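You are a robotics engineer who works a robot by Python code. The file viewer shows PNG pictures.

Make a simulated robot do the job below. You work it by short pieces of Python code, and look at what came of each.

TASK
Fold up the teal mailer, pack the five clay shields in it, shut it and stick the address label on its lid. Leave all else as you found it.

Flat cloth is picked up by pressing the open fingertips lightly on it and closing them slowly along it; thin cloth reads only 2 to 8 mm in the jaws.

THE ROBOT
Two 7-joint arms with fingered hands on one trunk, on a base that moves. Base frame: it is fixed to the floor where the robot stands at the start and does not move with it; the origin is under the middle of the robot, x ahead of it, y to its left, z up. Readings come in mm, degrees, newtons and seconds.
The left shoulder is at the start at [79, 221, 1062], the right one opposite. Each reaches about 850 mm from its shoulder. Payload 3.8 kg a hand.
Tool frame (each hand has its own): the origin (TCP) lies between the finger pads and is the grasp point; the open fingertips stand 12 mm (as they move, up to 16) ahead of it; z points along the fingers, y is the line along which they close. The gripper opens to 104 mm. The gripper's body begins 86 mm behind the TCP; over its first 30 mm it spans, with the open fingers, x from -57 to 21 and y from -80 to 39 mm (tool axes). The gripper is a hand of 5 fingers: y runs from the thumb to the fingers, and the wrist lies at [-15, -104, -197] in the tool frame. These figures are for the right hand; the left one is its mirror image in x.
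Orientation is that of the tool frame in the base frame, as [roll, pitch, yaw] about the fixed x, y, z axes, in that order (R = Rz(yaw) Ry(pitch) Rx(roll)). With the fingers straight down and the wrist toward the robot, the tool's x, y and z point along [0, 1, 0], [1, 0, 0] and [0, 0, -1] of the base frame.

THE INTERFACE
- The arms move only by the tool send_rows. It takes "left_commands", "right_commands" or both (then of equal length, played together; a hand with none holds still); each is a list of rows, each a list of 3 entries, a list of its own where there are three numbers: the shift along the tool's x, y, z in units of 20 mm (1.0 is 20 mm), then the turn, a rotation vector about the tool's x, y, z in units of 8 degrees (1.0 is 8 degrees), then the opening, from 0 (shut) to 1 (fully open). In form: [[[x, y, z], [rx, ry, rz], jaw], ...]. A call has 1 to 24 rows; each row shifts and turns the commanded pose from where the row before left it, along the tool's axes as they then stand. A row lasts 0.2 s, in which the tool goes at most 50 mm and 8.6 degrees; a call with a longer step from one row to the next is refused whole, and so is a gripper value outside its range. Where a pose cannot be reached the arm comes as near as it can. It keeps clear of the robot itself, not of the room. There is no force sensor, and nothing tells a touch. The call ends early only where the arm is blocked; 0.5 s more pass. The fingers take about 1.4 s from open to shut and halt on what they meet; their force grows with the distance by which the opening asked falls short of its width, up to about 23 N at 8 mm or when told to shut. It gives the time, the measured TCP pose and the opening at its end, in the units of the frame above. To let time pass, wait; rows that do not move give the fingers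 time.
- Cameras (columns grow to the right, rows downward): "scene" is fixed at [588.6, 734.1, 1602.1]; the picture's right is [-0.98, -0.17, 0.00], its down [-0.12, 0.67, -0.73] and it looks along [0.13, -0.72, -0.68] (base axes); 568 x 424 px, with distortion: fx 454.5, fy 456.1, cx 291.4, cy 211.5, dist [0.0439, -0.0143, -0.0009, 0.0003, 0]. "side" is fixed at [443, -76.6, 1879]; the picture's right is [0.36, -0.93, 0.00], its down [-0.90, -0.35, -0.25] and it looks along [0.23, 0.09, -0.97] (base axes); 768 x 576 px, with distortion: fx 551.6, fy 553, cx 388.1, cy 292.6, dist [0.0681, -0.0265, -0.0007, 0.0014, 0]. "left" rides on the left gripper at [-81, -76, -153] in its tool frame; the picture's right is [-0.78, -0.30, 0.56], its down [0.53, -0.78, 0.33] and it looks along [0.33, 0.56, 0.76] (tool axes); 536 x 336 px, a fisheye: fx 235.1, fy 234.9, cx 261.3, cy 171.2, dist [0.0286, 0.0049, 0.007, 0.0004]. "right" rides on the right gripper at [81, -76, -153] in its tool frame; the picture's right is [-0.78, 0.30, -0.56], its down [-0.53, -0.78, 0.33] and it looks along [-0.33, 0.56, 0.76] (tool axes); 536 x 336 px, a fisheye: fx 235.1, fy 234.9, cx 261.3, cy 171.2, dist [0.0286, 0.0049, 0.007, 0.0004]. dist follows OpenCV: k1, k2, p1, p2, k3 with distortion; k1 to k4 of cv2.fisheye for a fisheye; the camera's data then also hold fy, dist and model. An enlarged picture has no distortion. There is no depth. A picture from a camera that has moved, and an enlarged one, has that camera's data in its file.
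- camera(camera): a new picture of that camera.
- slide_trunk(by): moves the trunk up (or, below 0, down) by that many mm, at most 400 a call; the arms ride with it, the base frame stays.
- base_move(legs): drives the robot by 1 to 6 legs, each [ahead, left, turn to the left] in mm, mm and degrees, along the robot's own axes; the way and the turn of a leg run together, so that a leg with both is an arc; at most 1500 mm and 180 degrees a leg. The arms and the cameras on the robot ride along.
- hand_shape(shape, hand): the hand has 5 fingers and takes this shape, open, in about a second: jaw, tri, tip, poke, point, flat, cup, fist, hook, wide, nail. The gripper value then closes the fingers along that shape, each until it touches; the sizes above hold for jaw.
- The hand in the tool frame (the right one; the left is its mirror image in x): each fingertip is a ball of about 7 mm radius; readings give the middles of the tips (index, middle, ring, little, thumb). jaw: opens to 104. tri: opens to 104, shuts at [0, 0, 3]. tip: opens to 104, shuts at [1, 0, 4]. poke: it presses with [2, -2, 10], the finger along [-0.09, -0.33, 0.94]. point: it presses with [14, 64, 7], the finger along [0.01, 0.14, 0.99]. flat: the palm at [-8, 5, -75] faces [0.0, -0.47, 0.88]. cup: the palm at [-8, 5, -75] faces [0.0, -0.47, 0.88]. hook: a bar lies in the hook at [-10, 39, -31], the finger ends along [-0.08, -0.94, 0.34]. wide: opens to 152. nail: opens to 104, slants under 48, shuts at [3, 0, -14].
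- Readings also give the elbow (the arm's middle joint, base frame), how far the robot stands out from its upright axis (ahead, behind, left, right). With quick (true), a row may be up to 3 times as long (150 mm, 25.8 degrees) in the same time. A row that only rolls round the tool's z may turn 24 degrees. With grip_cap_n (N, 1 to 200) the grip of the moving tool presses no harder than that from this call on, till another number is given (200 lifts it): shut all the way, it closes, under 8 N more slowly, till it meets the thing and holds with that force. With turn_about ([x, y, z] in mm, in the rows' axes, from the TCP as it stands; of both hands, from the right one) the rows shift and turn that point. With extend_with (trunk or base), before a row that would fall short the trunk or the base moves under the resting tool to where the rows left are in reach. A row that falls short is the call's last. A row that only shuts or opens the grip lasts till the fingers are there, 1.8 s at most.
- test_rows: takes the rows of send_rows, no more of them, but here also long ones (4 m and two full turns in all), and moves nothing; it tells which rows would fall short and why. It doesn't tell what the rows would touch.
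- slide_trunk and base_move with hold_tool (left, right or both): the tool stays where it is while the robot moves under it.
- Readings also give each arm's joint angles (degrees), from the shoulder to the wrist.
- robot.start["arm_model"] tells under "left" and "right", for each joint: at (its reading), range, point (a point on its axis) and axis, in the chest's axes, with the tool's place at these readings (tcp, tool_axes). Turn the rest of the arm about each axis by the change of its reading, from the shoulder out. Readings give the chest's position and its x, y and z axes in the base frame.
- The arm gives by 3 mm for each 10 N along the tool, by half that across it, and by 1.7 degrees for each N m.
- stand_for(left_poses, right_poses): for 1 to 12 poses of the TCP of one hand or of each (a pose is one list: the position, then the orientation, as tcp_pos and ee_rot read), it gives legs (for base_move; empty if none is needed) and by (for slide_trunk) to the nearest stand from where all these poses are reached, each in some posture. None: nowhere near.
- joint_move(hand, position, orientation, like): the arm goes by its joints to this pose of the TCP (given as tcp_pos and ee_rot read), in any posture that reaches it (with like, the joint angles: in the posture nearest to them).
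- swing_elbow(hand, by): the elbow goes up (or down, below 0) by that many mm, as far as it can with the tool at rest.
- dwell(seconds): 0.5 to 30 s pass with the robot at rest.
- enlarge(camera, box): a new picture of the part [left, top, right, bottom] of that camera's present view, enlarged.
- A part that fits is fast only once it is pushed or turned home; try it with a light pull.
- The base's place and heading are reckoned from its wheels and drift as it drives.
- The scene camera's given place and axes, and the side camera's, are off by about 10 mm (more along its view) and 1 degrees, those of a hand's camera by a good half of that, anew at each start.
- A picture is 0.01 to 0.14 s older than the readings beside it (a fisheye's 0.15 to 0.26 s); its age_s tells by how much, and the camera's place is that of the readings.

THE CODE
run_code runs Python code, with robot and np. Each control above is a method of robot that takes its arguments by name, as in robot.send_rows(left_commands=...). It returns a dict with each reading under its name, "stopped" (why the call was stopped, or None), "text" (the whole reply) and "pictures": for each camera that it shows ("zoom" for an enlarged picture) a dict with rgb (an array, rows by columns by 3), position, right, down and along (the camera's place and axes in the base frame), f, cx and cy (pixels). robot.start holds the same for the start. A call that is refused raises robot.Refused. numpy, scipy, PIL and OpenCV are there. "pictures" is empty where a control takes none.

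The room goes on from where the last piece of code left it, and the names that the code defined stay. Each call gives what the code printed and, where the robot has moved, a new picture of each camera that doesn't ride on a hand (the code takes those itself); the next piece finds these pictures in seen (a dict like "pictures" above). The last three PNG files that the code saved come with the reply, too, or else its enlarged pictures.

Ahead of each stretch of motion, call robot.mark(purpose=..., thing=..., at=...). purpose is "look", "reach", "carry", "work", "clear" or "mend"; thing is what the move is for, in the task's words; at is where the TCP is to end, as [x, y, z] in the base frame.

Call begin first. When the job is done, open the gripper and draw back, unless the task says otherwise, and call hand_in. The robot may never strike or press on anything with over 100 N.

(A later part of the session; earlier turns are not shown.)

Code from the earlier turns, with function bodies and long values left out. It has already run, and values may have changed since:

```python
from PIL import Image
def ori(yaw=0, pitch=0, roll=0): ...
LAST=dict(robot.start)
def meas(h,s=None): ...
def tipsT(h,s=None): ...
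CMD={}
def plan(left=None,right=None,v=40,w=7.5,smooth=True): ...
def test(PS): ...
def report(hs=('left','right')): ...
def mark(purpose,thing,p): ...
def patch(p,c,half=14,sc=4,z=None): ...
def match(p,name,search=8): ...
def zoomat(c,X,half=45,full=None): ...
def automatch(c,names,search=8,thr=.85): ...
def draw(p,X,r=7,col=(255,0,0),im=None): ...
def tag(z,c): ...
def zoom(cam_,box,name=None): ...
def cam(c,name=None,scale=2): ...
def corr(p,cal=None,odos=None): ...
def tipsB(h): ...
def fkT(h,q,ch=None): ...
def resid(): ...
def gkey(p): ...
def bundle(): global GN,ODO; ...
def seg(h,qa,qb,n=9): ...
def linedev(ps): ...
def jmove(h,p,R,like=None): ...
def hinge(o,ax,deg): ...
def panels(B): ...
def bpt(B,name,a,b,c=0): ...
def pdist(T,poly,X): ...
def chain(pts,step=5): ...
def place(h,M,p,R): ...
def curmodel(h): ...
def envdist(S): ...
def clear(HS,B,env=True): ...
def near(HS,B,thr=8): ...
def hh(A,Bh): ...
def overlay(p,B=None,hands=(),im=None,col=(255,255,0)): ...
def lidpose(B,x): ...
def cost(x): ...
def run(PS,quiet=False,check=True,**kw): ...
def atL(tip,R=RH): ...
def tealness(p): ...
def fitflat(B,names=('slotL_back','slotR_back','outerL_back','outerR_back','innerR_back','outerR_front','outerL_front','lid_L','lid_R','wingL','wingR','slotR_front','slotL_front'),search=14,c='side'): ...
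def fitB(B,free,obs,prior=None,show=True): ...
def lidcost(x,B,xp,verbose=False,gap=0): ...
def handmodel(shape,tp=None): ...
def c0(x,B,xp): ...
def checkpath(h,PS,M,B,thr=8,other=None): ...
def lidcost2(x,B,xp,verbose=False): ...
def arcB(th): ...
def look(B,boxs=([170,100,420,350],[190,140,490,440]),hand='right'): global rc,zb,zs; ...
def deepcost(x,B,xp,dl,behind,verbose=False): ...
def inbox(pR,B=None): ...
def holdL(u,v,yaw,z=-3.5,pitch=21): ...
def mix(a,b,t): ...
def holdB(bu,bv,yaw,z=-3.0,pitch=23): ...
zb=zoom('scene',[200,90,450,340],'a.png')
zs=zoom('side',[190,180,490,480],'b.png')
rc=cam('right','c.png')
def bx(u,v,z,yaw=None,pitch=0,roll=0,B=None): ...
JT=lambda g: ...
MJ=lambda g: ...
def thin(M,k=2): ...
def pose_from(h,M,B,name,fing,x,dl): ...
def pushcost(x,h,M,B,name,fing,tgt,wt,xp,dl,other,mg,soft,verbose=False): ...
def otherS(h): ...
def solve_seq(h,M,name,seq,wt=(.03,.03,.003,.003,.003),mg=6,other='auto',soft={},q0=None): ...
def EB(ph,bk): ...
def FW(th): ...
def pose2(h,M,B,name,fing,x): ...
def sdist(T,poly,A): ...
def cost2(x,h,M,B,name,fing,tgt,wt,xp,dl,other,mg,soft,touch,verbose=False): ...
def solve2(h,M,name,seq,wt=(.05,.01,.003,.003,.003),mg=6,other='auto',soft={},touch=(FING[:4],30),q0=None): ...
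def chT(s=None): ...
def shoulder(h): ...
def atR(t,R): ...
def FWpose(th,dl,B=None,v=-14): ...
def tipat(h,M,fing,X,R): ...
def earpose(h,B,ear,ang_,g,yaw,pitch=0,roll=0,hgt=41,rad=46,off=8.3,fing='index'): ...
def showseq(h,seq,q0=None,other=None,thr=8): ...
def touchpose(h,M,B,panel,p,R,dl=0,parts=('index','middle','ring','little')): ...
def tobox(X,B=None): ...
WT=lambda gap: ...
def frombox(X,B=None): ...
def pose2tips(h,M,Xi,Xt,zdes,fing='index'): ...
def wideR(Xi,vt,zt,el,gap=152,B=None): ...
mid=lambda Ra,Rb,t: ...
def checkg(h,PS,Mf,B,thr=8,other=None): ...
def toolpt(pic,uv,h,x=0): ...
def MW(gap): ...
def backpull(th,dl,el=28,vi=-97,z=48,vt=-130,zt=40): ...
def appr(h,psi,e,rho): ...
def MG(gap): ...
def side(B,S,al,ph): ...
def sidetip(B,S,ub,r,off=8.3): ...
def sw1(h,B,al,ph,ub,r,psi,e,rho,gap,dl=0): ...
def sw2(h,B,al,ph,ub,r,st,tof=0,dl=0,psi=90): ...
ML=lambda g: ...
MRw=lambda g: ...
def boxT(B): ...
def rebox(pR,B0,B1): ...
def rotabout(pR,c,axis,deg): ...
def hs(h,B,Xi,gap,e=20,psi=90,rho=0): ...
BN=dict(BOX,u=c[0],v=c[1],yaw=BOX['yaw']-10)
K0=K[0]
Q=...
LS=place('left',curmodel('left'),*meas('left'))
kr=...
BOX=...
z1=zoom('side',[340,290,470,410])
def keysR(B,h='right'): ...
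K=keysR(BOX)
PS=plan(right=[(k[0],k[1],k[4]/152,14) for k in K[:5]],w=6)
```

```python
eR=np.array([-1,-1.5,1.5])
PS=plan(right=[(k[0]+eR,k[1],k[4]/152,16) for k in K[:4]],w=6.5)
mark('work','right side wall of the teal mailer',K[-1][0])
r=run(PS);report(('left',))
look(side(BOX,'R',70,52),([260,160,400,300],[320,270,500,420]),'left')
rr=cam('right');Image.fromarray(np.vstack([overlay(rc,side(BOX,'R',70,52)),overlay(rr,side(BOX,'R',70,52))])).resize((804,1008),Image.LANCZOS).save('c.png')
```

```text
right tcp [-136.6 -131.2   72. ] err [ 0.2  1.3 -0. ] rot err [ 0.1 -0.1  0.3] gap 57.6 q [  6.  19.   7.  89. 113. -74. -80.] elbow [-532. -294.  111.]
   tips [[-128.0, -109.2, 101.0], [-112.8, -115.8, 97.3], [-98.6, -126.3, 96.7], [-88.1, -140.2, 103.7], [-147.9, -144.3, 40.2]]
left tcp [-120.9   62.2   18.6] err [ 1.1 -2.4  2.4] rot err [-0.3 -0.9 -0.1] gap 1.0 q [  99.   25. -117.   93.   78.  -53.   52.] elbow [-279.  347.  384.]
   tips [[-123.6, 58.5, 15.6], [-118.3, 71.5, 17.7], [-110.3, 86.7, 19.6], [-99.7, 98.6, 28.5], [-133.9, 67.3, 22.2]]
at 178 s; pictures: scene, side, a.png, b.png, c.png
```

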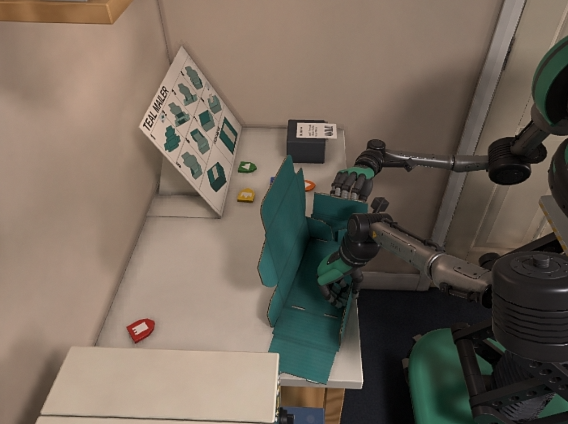

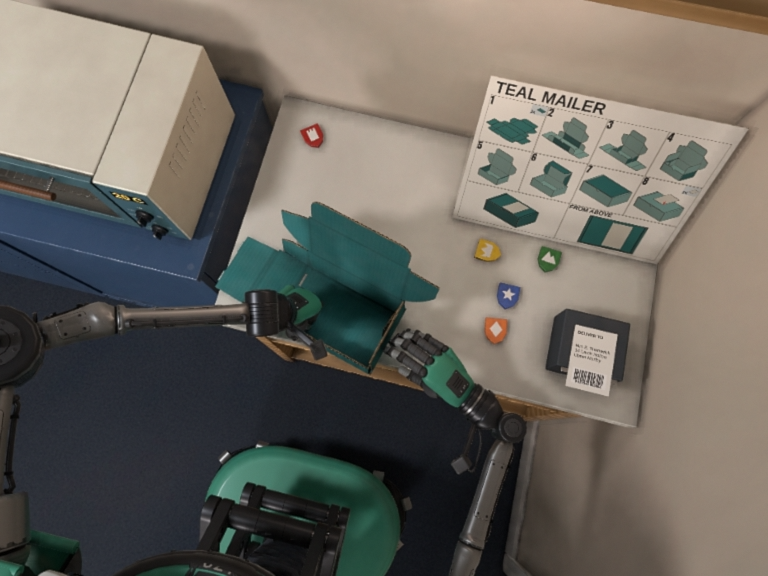

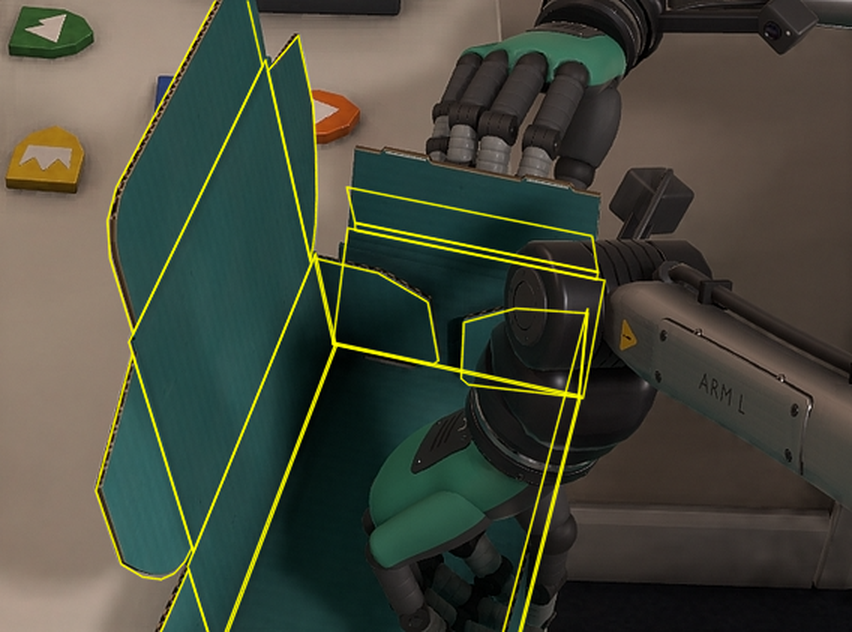

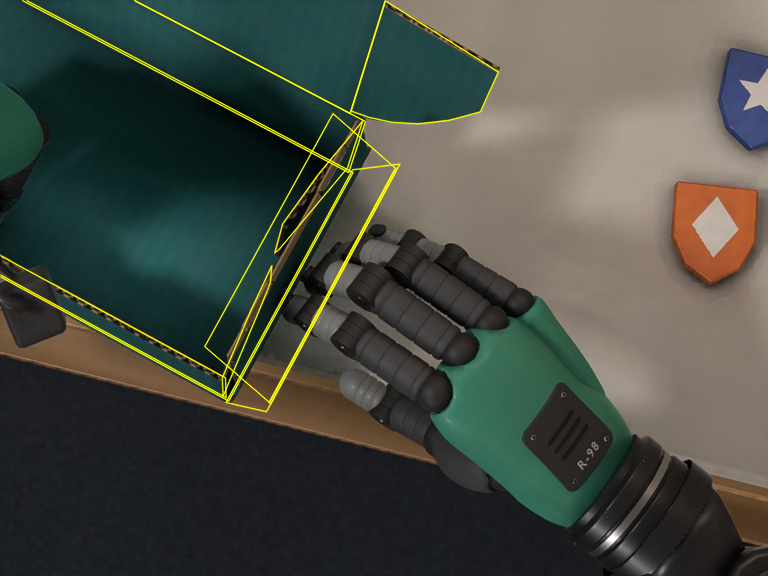

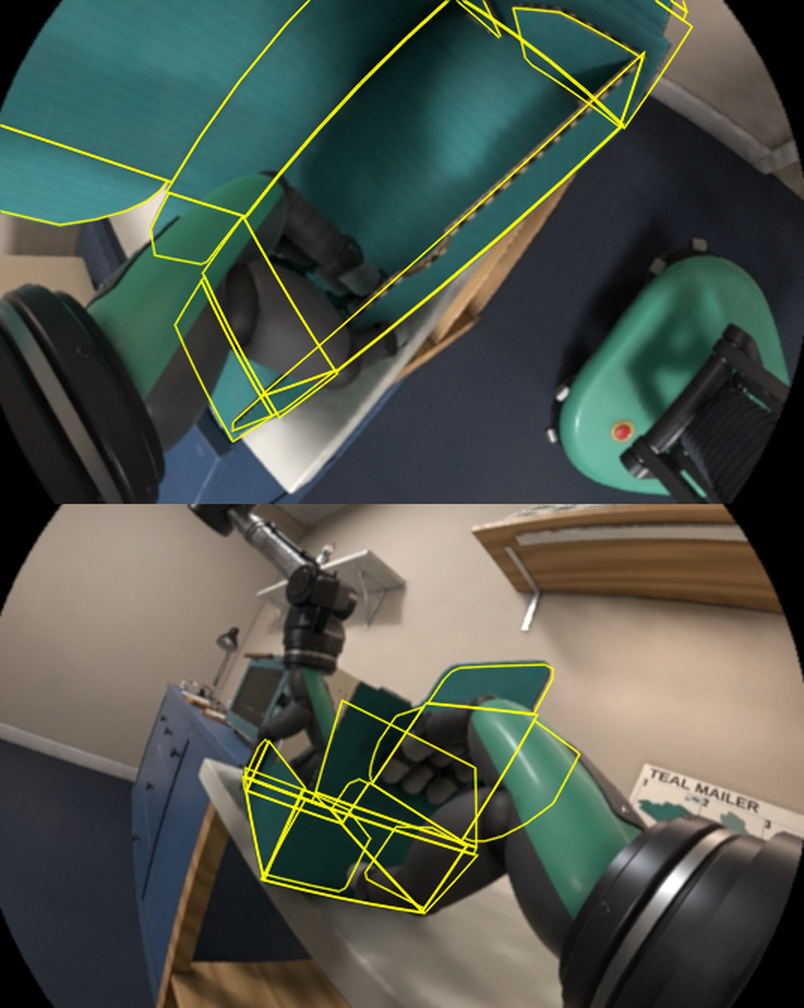

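```python
Bs=fitB(side(BOX,'R',85,16),['outR','spR','inR'],[(zb,'inR',61,-247.5,356/1.5,148/1.5),(zb,'inR',-61,-247.5,600/1.5,194/1.5),(zb,'outR',68,-176.5,340/1.5,243/1.5),(zs,'inR',61,-247.5,356,124),(zs,'inR',-61,-247.5,226,358)],prior={'spR':10,'inR':10})
K=[sw2('right',BOX,89,42,-10,40,52,8,psi=87),sw2('right',BOX,90,68,-8,44,52,2,psi=86),sw2('right',BOX,90,95,-6,44,50,1,psi=86)]
showseq('right',K,other=LS,thr=7)
print([(round(k[4]),round(float(np.degrees(np.arcsin(k[1][2,1]))))) for k in K])
eR=np.array([-.5,-1,.5])
PS=plan(right=[(k[0]+eR,k[1],k[4]/152,10) for k in K],w=6);test(PS)
```

```text
{'outR': 84.7, 'spR': 5.1, 'inR': 5.1} res [-1.1  0.1 -0.3  1.  -0.5 -0.2  1.3 -2.1  1.5 -0.8]
[-113.  -99.   83.] [ 13.  17.   3.  85. 109. -77. -87.] e 0 d 496 oth 84 {'index/inR': -0.8, 'middle/inR': -0.4, 'ring/inR': 4.3}
[-108.  -86.   78.] [ 15.  24.  -6.  94.  99. -68. -74.] e 0 d 468 oth 74 {'index/inR': -0.8, 'middle/inR': -0.6, 'thumb/outR': 2.8, 'ring/inR': 3.9}
[-104.  -82.   67.] [ 24.  35. -20.  98.  89. -63. -58.] e 0 d 454 oth 67 {'middle/inR': -1.0, 'index/inR': -0.7, 'thumb/outR': 1.7, 'ring/inR': 2.9}
[(55, 57), (54, 42), (49, 25)]
right 11 rows: every row is in reach
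right fingertips at the last pose, as now bent (base frame): [[608.0, 31.0, 879.0], [624.0, 27.0, 879.0], [640.0, 22.0, 882.0], [654.0, 17.0, 894.0], [601.0, -35.0, 849.0]]
at 178 s; pictures: scene, side
```

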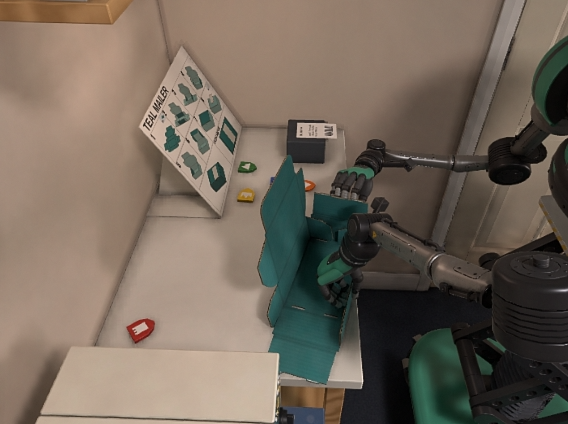

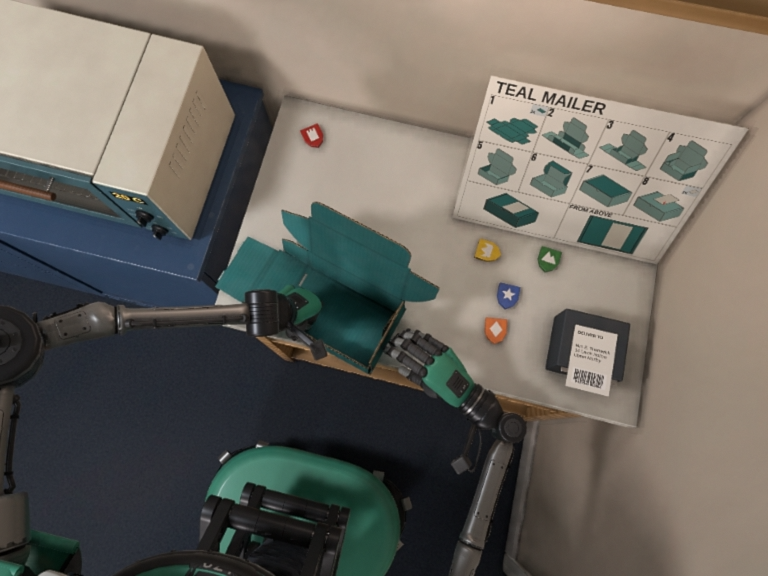

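```python
r=run(PS);report(('left',));print(np.round(tobox(tipsT('right')),1))
Bs=side(BOX,'R',90,95)
def look2(B,boxs=([270,170,400,290],[320,270,480,410])):
    global rl,rr
    look(B,boxs,None);rl=cam('left');rr=cam('right')
    Image.fromarray(np.vstack([overlay(rl,B),overlay(rr,B)])).resize((804,1008),Image.LANCZOS).save('c.png')
look2(Bs)
```

```text
right tcp [-104.5  -81.7   67.6] err [ 0.2  0.8 -0.3] rot err [-0.1 -0.2  0.2] gap 45.2 q [ 22.  29. -14.  97.  83. -69. -59.] elbow [-462. -330.  144.]
   tips [[-101.1, -52.7, 76.2], [-83.5, -55.8, 77.5], [-71.8, -67.8, 78.6], [-57.2, -74.9, 90.2], [-112.6, -106.5, 52.0]]
left tcp [-121.    62.4   18.7] err [ 1.  -2.2  2.5] rot err [-0.4 -0.8  0.1] gap 0.7 q [  98.   25. -117.   92.   78.  -53.   52.] elbow [-279.  347.  384.]
   tips [[-123.0, 58.0, 16.0], [-118.9, 73.4, 16.4], [-110.4, 87.0, 19.6], [-99.9, 98.9, 28.5], [-132.9, 67.0, 21.0]]
[[ -10.3  -60.9   76.2]
 [   7.5  -59.4   77.5]
 [  21.9  -68.2   78.6]
 [  37.7  -71.4   90.2]
 [  -8.  -115.8   52. ]]
at 181 s; pictures: scene, side, a.png, b.png, c.png
```

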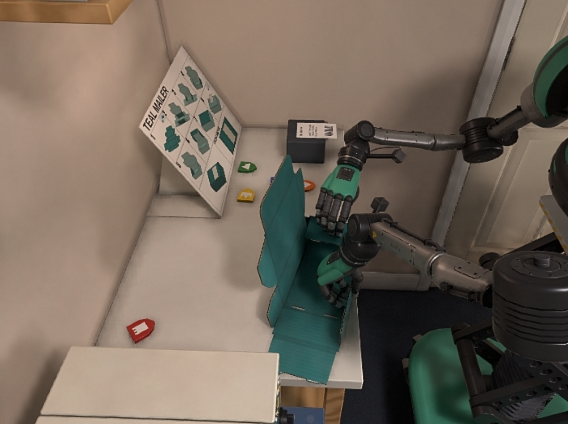

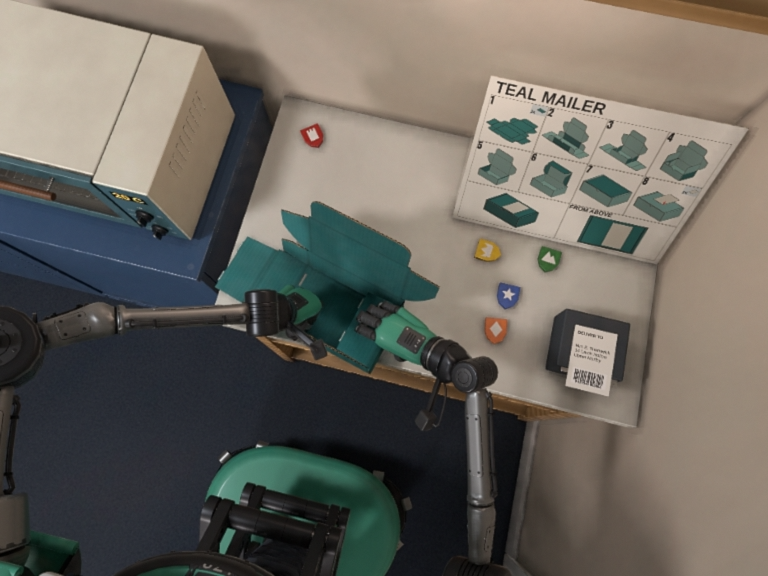

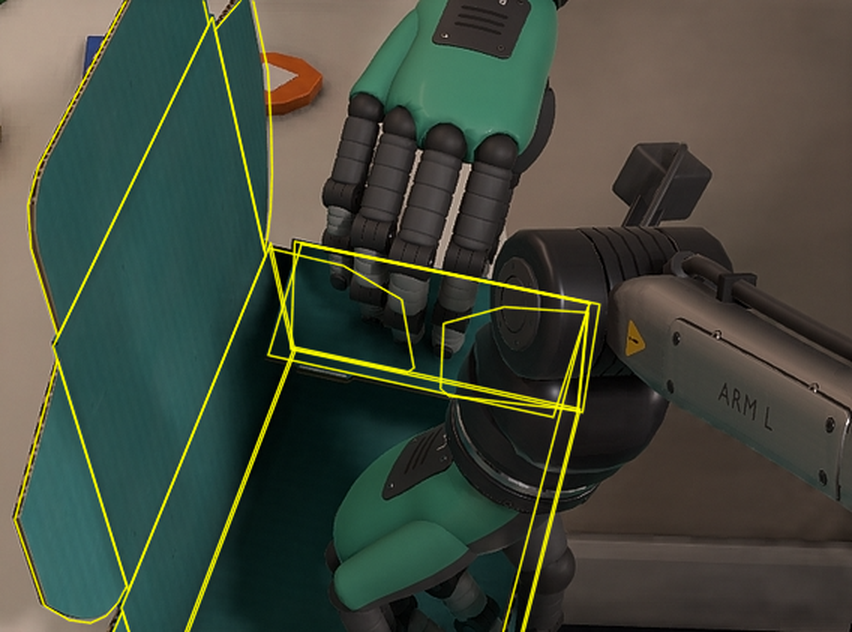

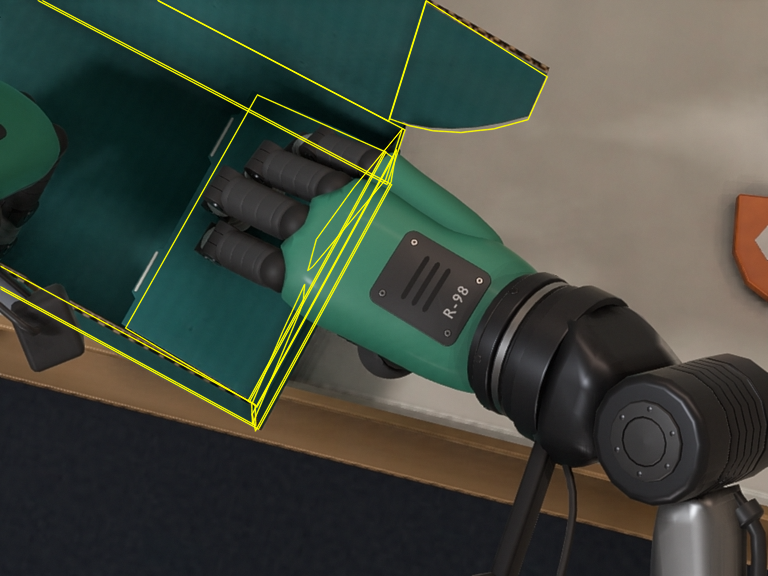

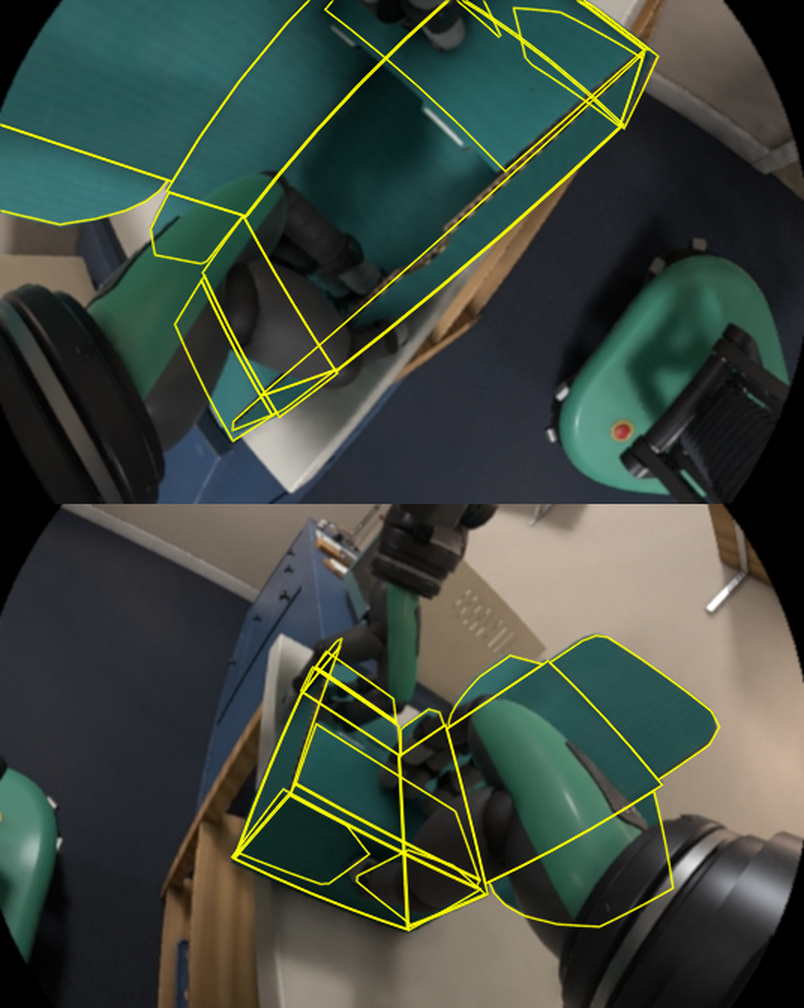

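```python
K=[sw2('right',BOX,90,120,-5,44,46,.5,psi=88),sw2('right',BOX,90,150,-4,44,36,.5,psi=90)]
print([(round(k[4]),round(float(np.degrees(np.arcsin(k[1][2,1]))))) for k in K])
L2=rotabout(CMD['left'],bpt(BOX,'base',-66.7,0),boxT(BOX)[:3,1],-3)
PS=plan(right=[(k[0]+eR,k[1],k[4]/152,4) for k in K],left=[(L2[0],L2[1],0,1)],w=4)
r=run(PS);print(np.round(tobox(tipsT('right')),1))
Bs=side(BOX,'R',90,150);look2(Bs)
```

```text
[(42, 11), (29, 0)]
left tcp [-121.8   65.3   19.8] err [1.  0.4 3.3] rot err [-0.3 -0.6 -0.3] gap 0.0 q [ 100.   26. -119.   95.   74.  -51.   56.] elbow [-282.  348.  391.]
   tips [[-124.1, 61.0, 14.7], [-118.8, 76.6, 17.9], [-111.1, 89.7, 20.9], [-100.9, 101.7, 30.1], [-133.7, 70.0, 21.5]]
right tcp [-102.6  -85.6   44.5] err [1.4 2.7 3.8] rot err [ 0.6 -0.4  0.1] gap 39.1 q [ 35.  30. -29.  94.  67. -80. -46.] elbow [-403. -328.  172.]
   tips [[-102.7, -60.6, 42.6], [-85.3, -61.7, 42.3], [-70.7, -69.6, 44.6], [-55.7, -71.9, 57.0], [-110.2, -108.5, 42.3]]
[[  -9.9  -68.9   42.6]
 [   7.3  -65.7   42.3]
 [  23.4  -69.7   44.6]
 [  38.4  -68.1   57. ]
 [  -5.1 -117.2   42.3]]
at 183 s; pictures: scene, side, a.png, b.png, c.png
```

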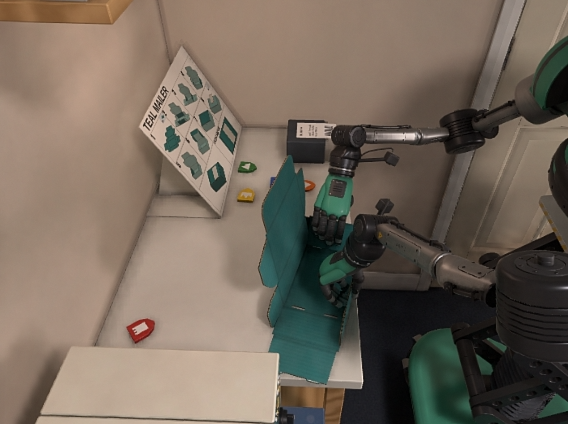

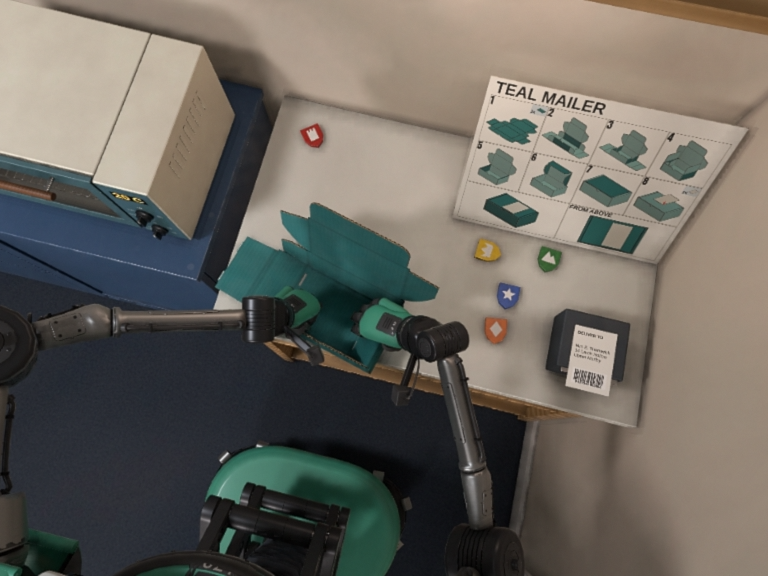

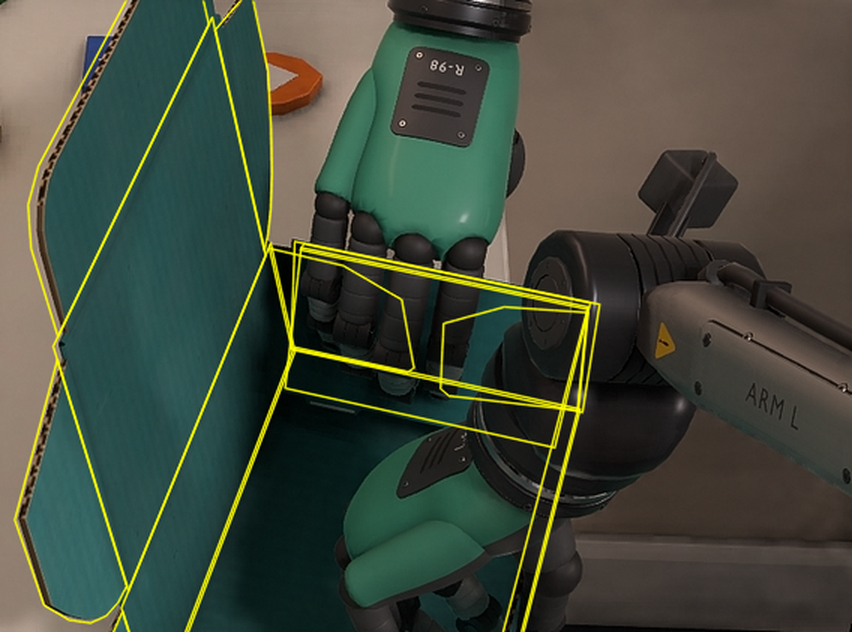

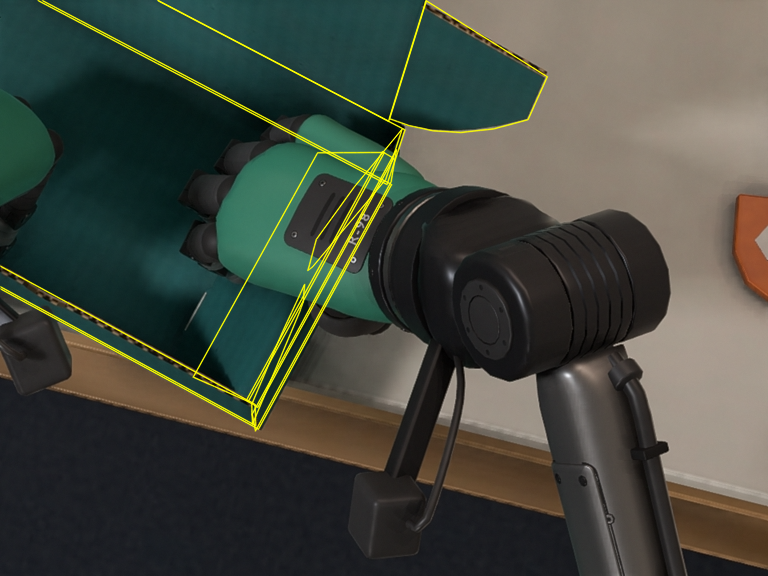

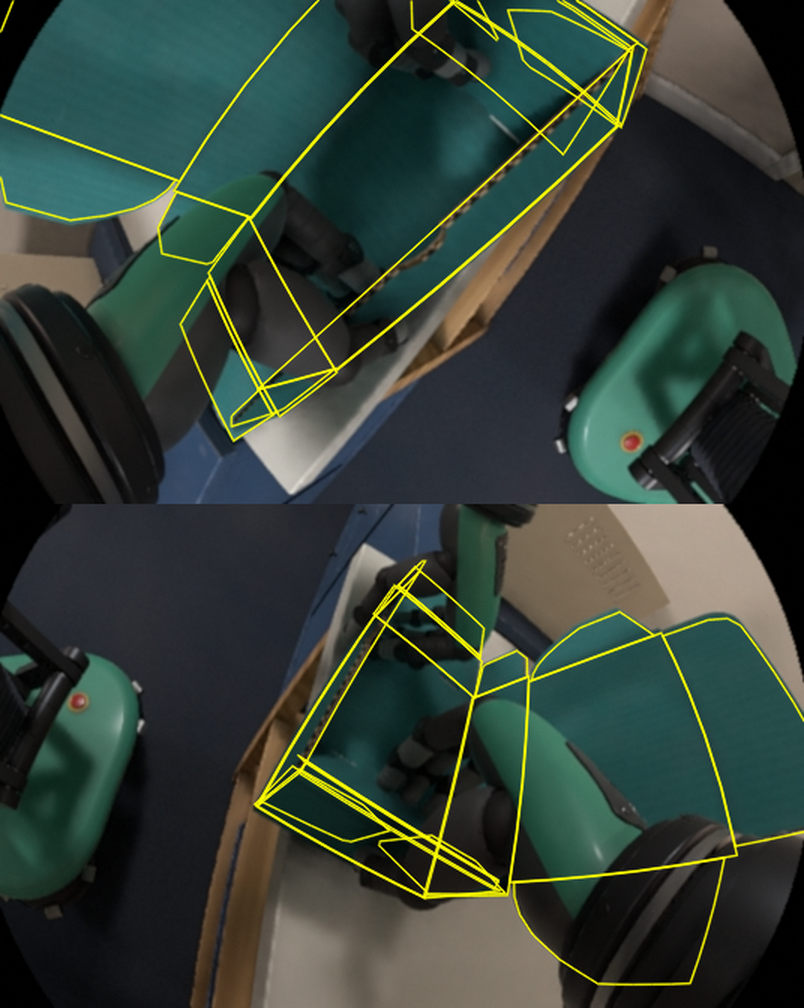

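```python
def pinchpose(h,B,gap,zt,pt,ub=-4,vt=116.3):
    s=1 if h=='right' else -1;R=ori(B['yaw']+s*90,pt)
    return tipat(h,MG(gap),'thumb',frombox([ub,-s*vt,zt],B),R)
ks=[pinchpose('right',BOX,30,40,-4)+(20/152,1.2),pinchpose('right',BOX,18,39,-10)+(8/152,1.2),pinchpose('right',BOX,9,38,-14)+(0,1.2)]
ks=[(k[0]+eR,)+k[1:] for k in ks]
PS=plan(right=ks,w=2);print(len(PS['right']))
r=run(PS);print(np.round(tobox(tipsT('right')),1));print(r['text'][:300])
Bs=side(BOX,'R',90,178);look2(Bs)
```

```text
12
right tcp [-104.2  -88.9   46.3] err [2.  7.6 8. ] rot err [ 1.1 -0.9  0.3] gap 38.9 q [ 42.  28. -36.  92.  58. -88. -39.] elbow [-380. -316.  184.]
   tips [[-103.0, -63.1, 36.4], [-85.8, -64.3, 37.2], [-72.4, -73.2, 41.4], [-57.7, -74.3, 52.9], [-110.5, -110.0, 49.4]]
[[  -9.5  -71.4   36.4]
 [   7.4  -68.3   37.2]
 [  22.6  -73.6   41.4]
 [  37.1  -70.9   52.9]
 [  -5.1 -118.7   49.4]]
t: 186.1
left_tcp_pos: [570.9, 137.7, 818.7]
left_ee_rot: [-161.5, -0.3, 74.8]
left_finger_gap: 0.0
left_shape: jaw
left_fingertips: [[-6.0, 1.6, 3.5], [11.0, -1.7, 1.6], [26.7, 0.2, -1.1], [41.7, 1.9, -11.3], [-0.4, -13.0, 1.9]]
left_joint angles: [100.0, 25.7, -119.4, 95.5, 74.0, -50.8, 55.7]
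left
at 186 s; pictures: scene, side, a.png, b.png, c.png
```

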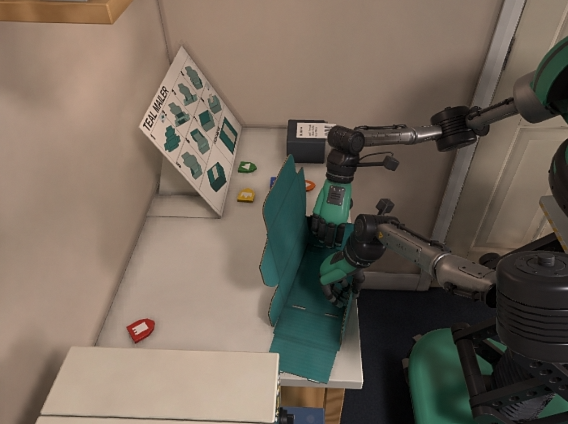

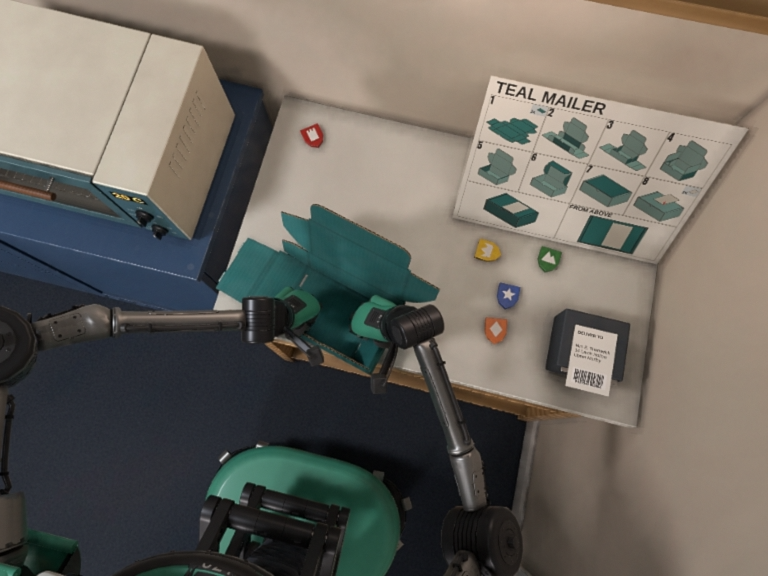

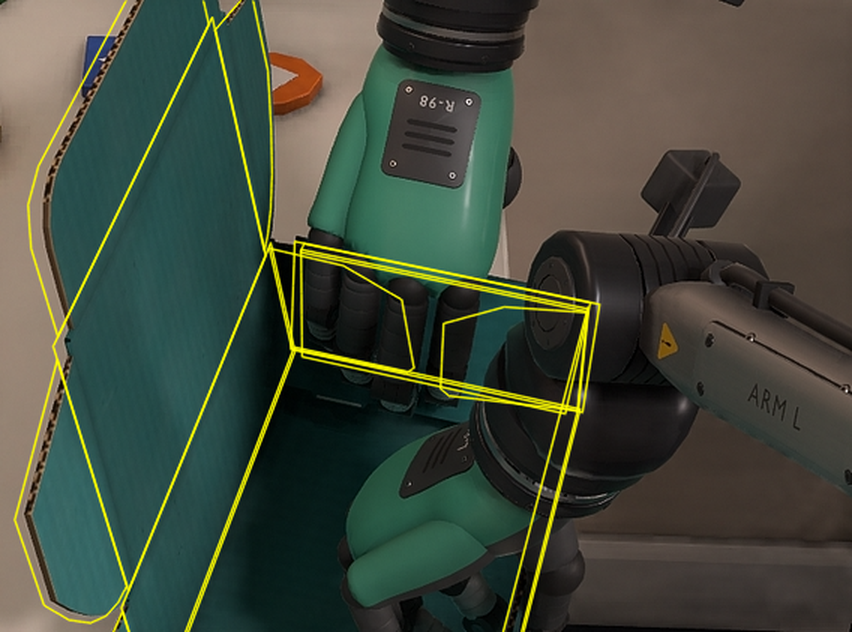

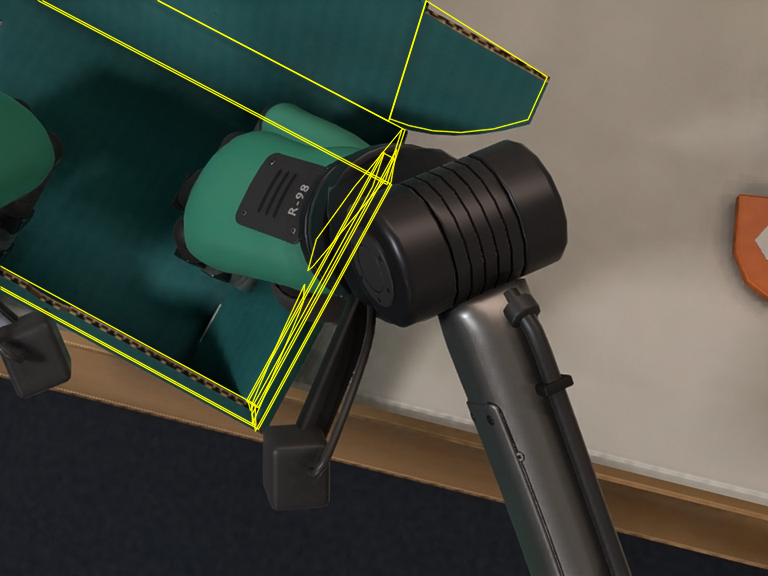

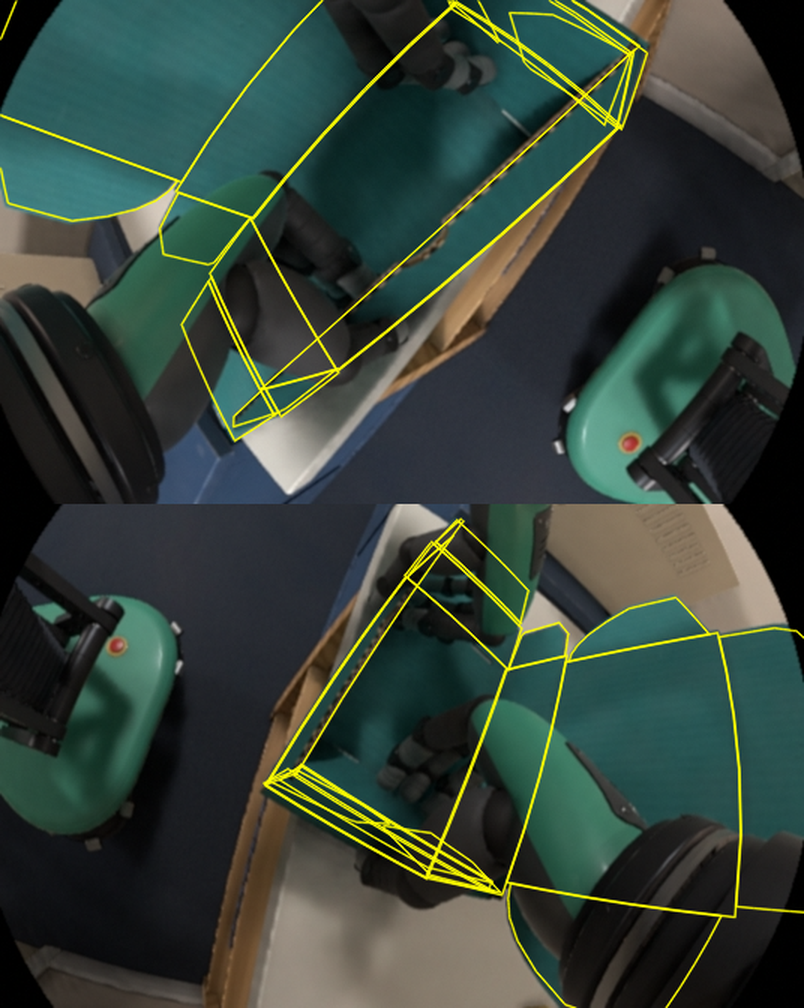

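```python
z1=zoom('side',[345,325,405,380]);z2=zoom('scene',[300,205,370,260]);z3=zoom('right',[165,140,345,280]);z4=zoom('left',[270,0,440,130])
Image.fromarray(z1['rgb']).save('a.png');Image.fromarray(z2['rgb']).resize((1136,848),Image.LANCZOS).save('b.png')
Image.fromarray(np.vstack([z3['rgb'],z4['rgb']])).resize((1072,1344),Image.LANCZOS).save('c.png')
print(LAST['right_fingertips'])
```

```text
[[5.3, 26.9, 4.0], [-11.7, 29.7, 2.8], [-26.9, 23.6, 0.0], [-41.5, 23.6, -11.6], [0.9, -22.1, 1.8]]
at 186 s; pictures: a.png, b.png, c.png
```

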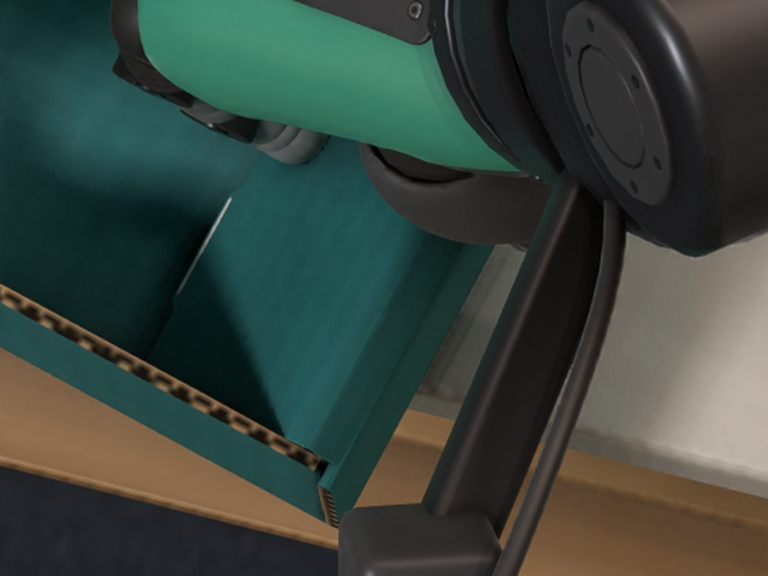

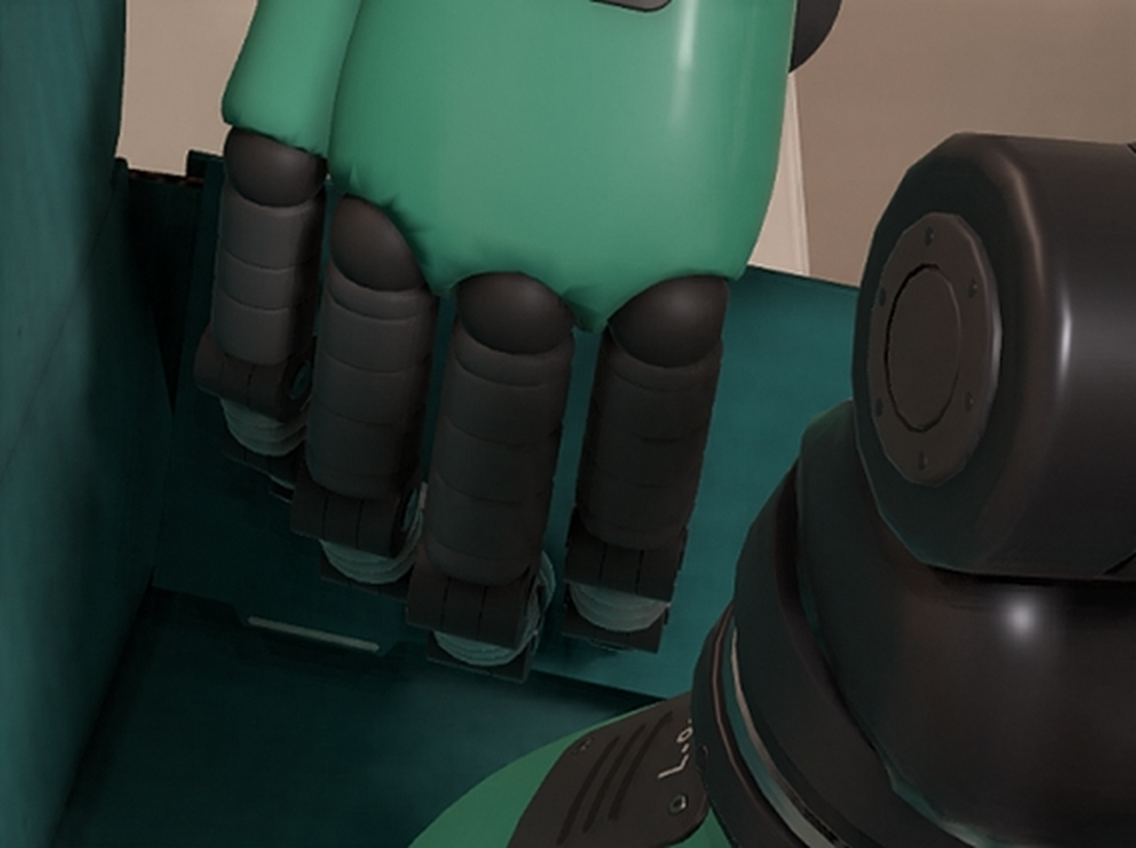

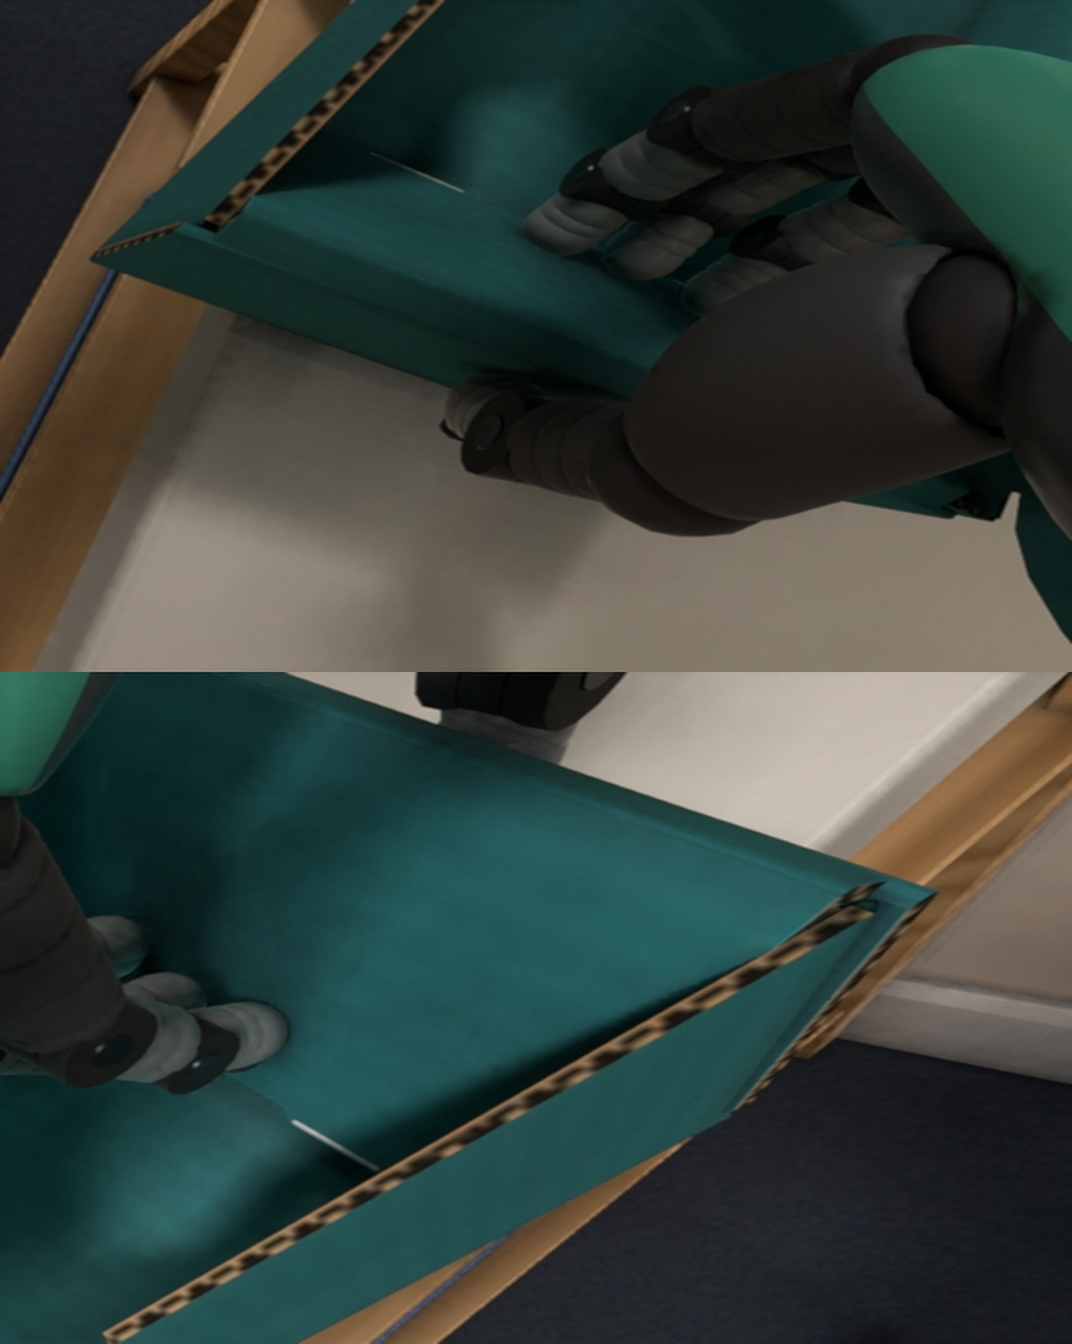

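```python
def thumbhold(h,B,zt,pt,vt=114.5,ub=-5,lead=0):
    s=1 if h=='right' else -1;R=ori(B['yaw']+s*90,pt);t=np.array(LAST[h+'_fingertips'][4])+[0,lead,0]
    return frombox([ub,-s*vt,zt],B)-R@t,R
k=thumbhold('right',BOX,47,-8,114)
mark('mend','right side wall of the teal mailer',k[0])
PS=plan(right=[(k[0],k[1],0,5)],w=3);print(len(PS['right']))
r=run(PS);print(np.round(tobox(tipsT('right')),1),LAST['right_fingertips'])
z1=zoom('side',[345,325,405,380]);z3=zoom('right',[165,140,345,280]);z4=zoom('left',[270,0,440,130])
Image.fromarray(z1['rgb']).save('a.png');Image.fromarray(np.vstack([z3['rgb'],z4['rgb']])).resize((1072,1344),Image.LANCZOS).save('c.png')
```

```text
3
right tcp [-102.  -85.   45.] err [ 0.9 -0.7 -0.7] rot err [-0.1  0.  -0. ] gap 35.1 q [ 41.  28. -34.  93.  61. -85. -41.] elbow [-387. -319.  181.]
   tips [[-102.6, -61.0, 37.6], [-85.8, -64.7, 37.8], [-70.1, -70.3, 41.4], [-55.3, -71.8, 54.6], [-107.2, -108.7, 45.5]]
[[  -9.7  -69.2   37.6]
 [   7.5  -68.6   37.8]
 [  24.1  -70.1   41.4]
 [  38.8  -68.    54.6]
 [  -2.2 -116.6   45.5]] [[6.6, 23.9, 4.1], [-10.6, 24.5, 3.8], [-27.2, 22.5, 0.4], [-41.9, 22.8, -12.9], [-0.9, -24.1, 2.9]]
at 187 s; pictures: scene, side, a.png, c.png
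```

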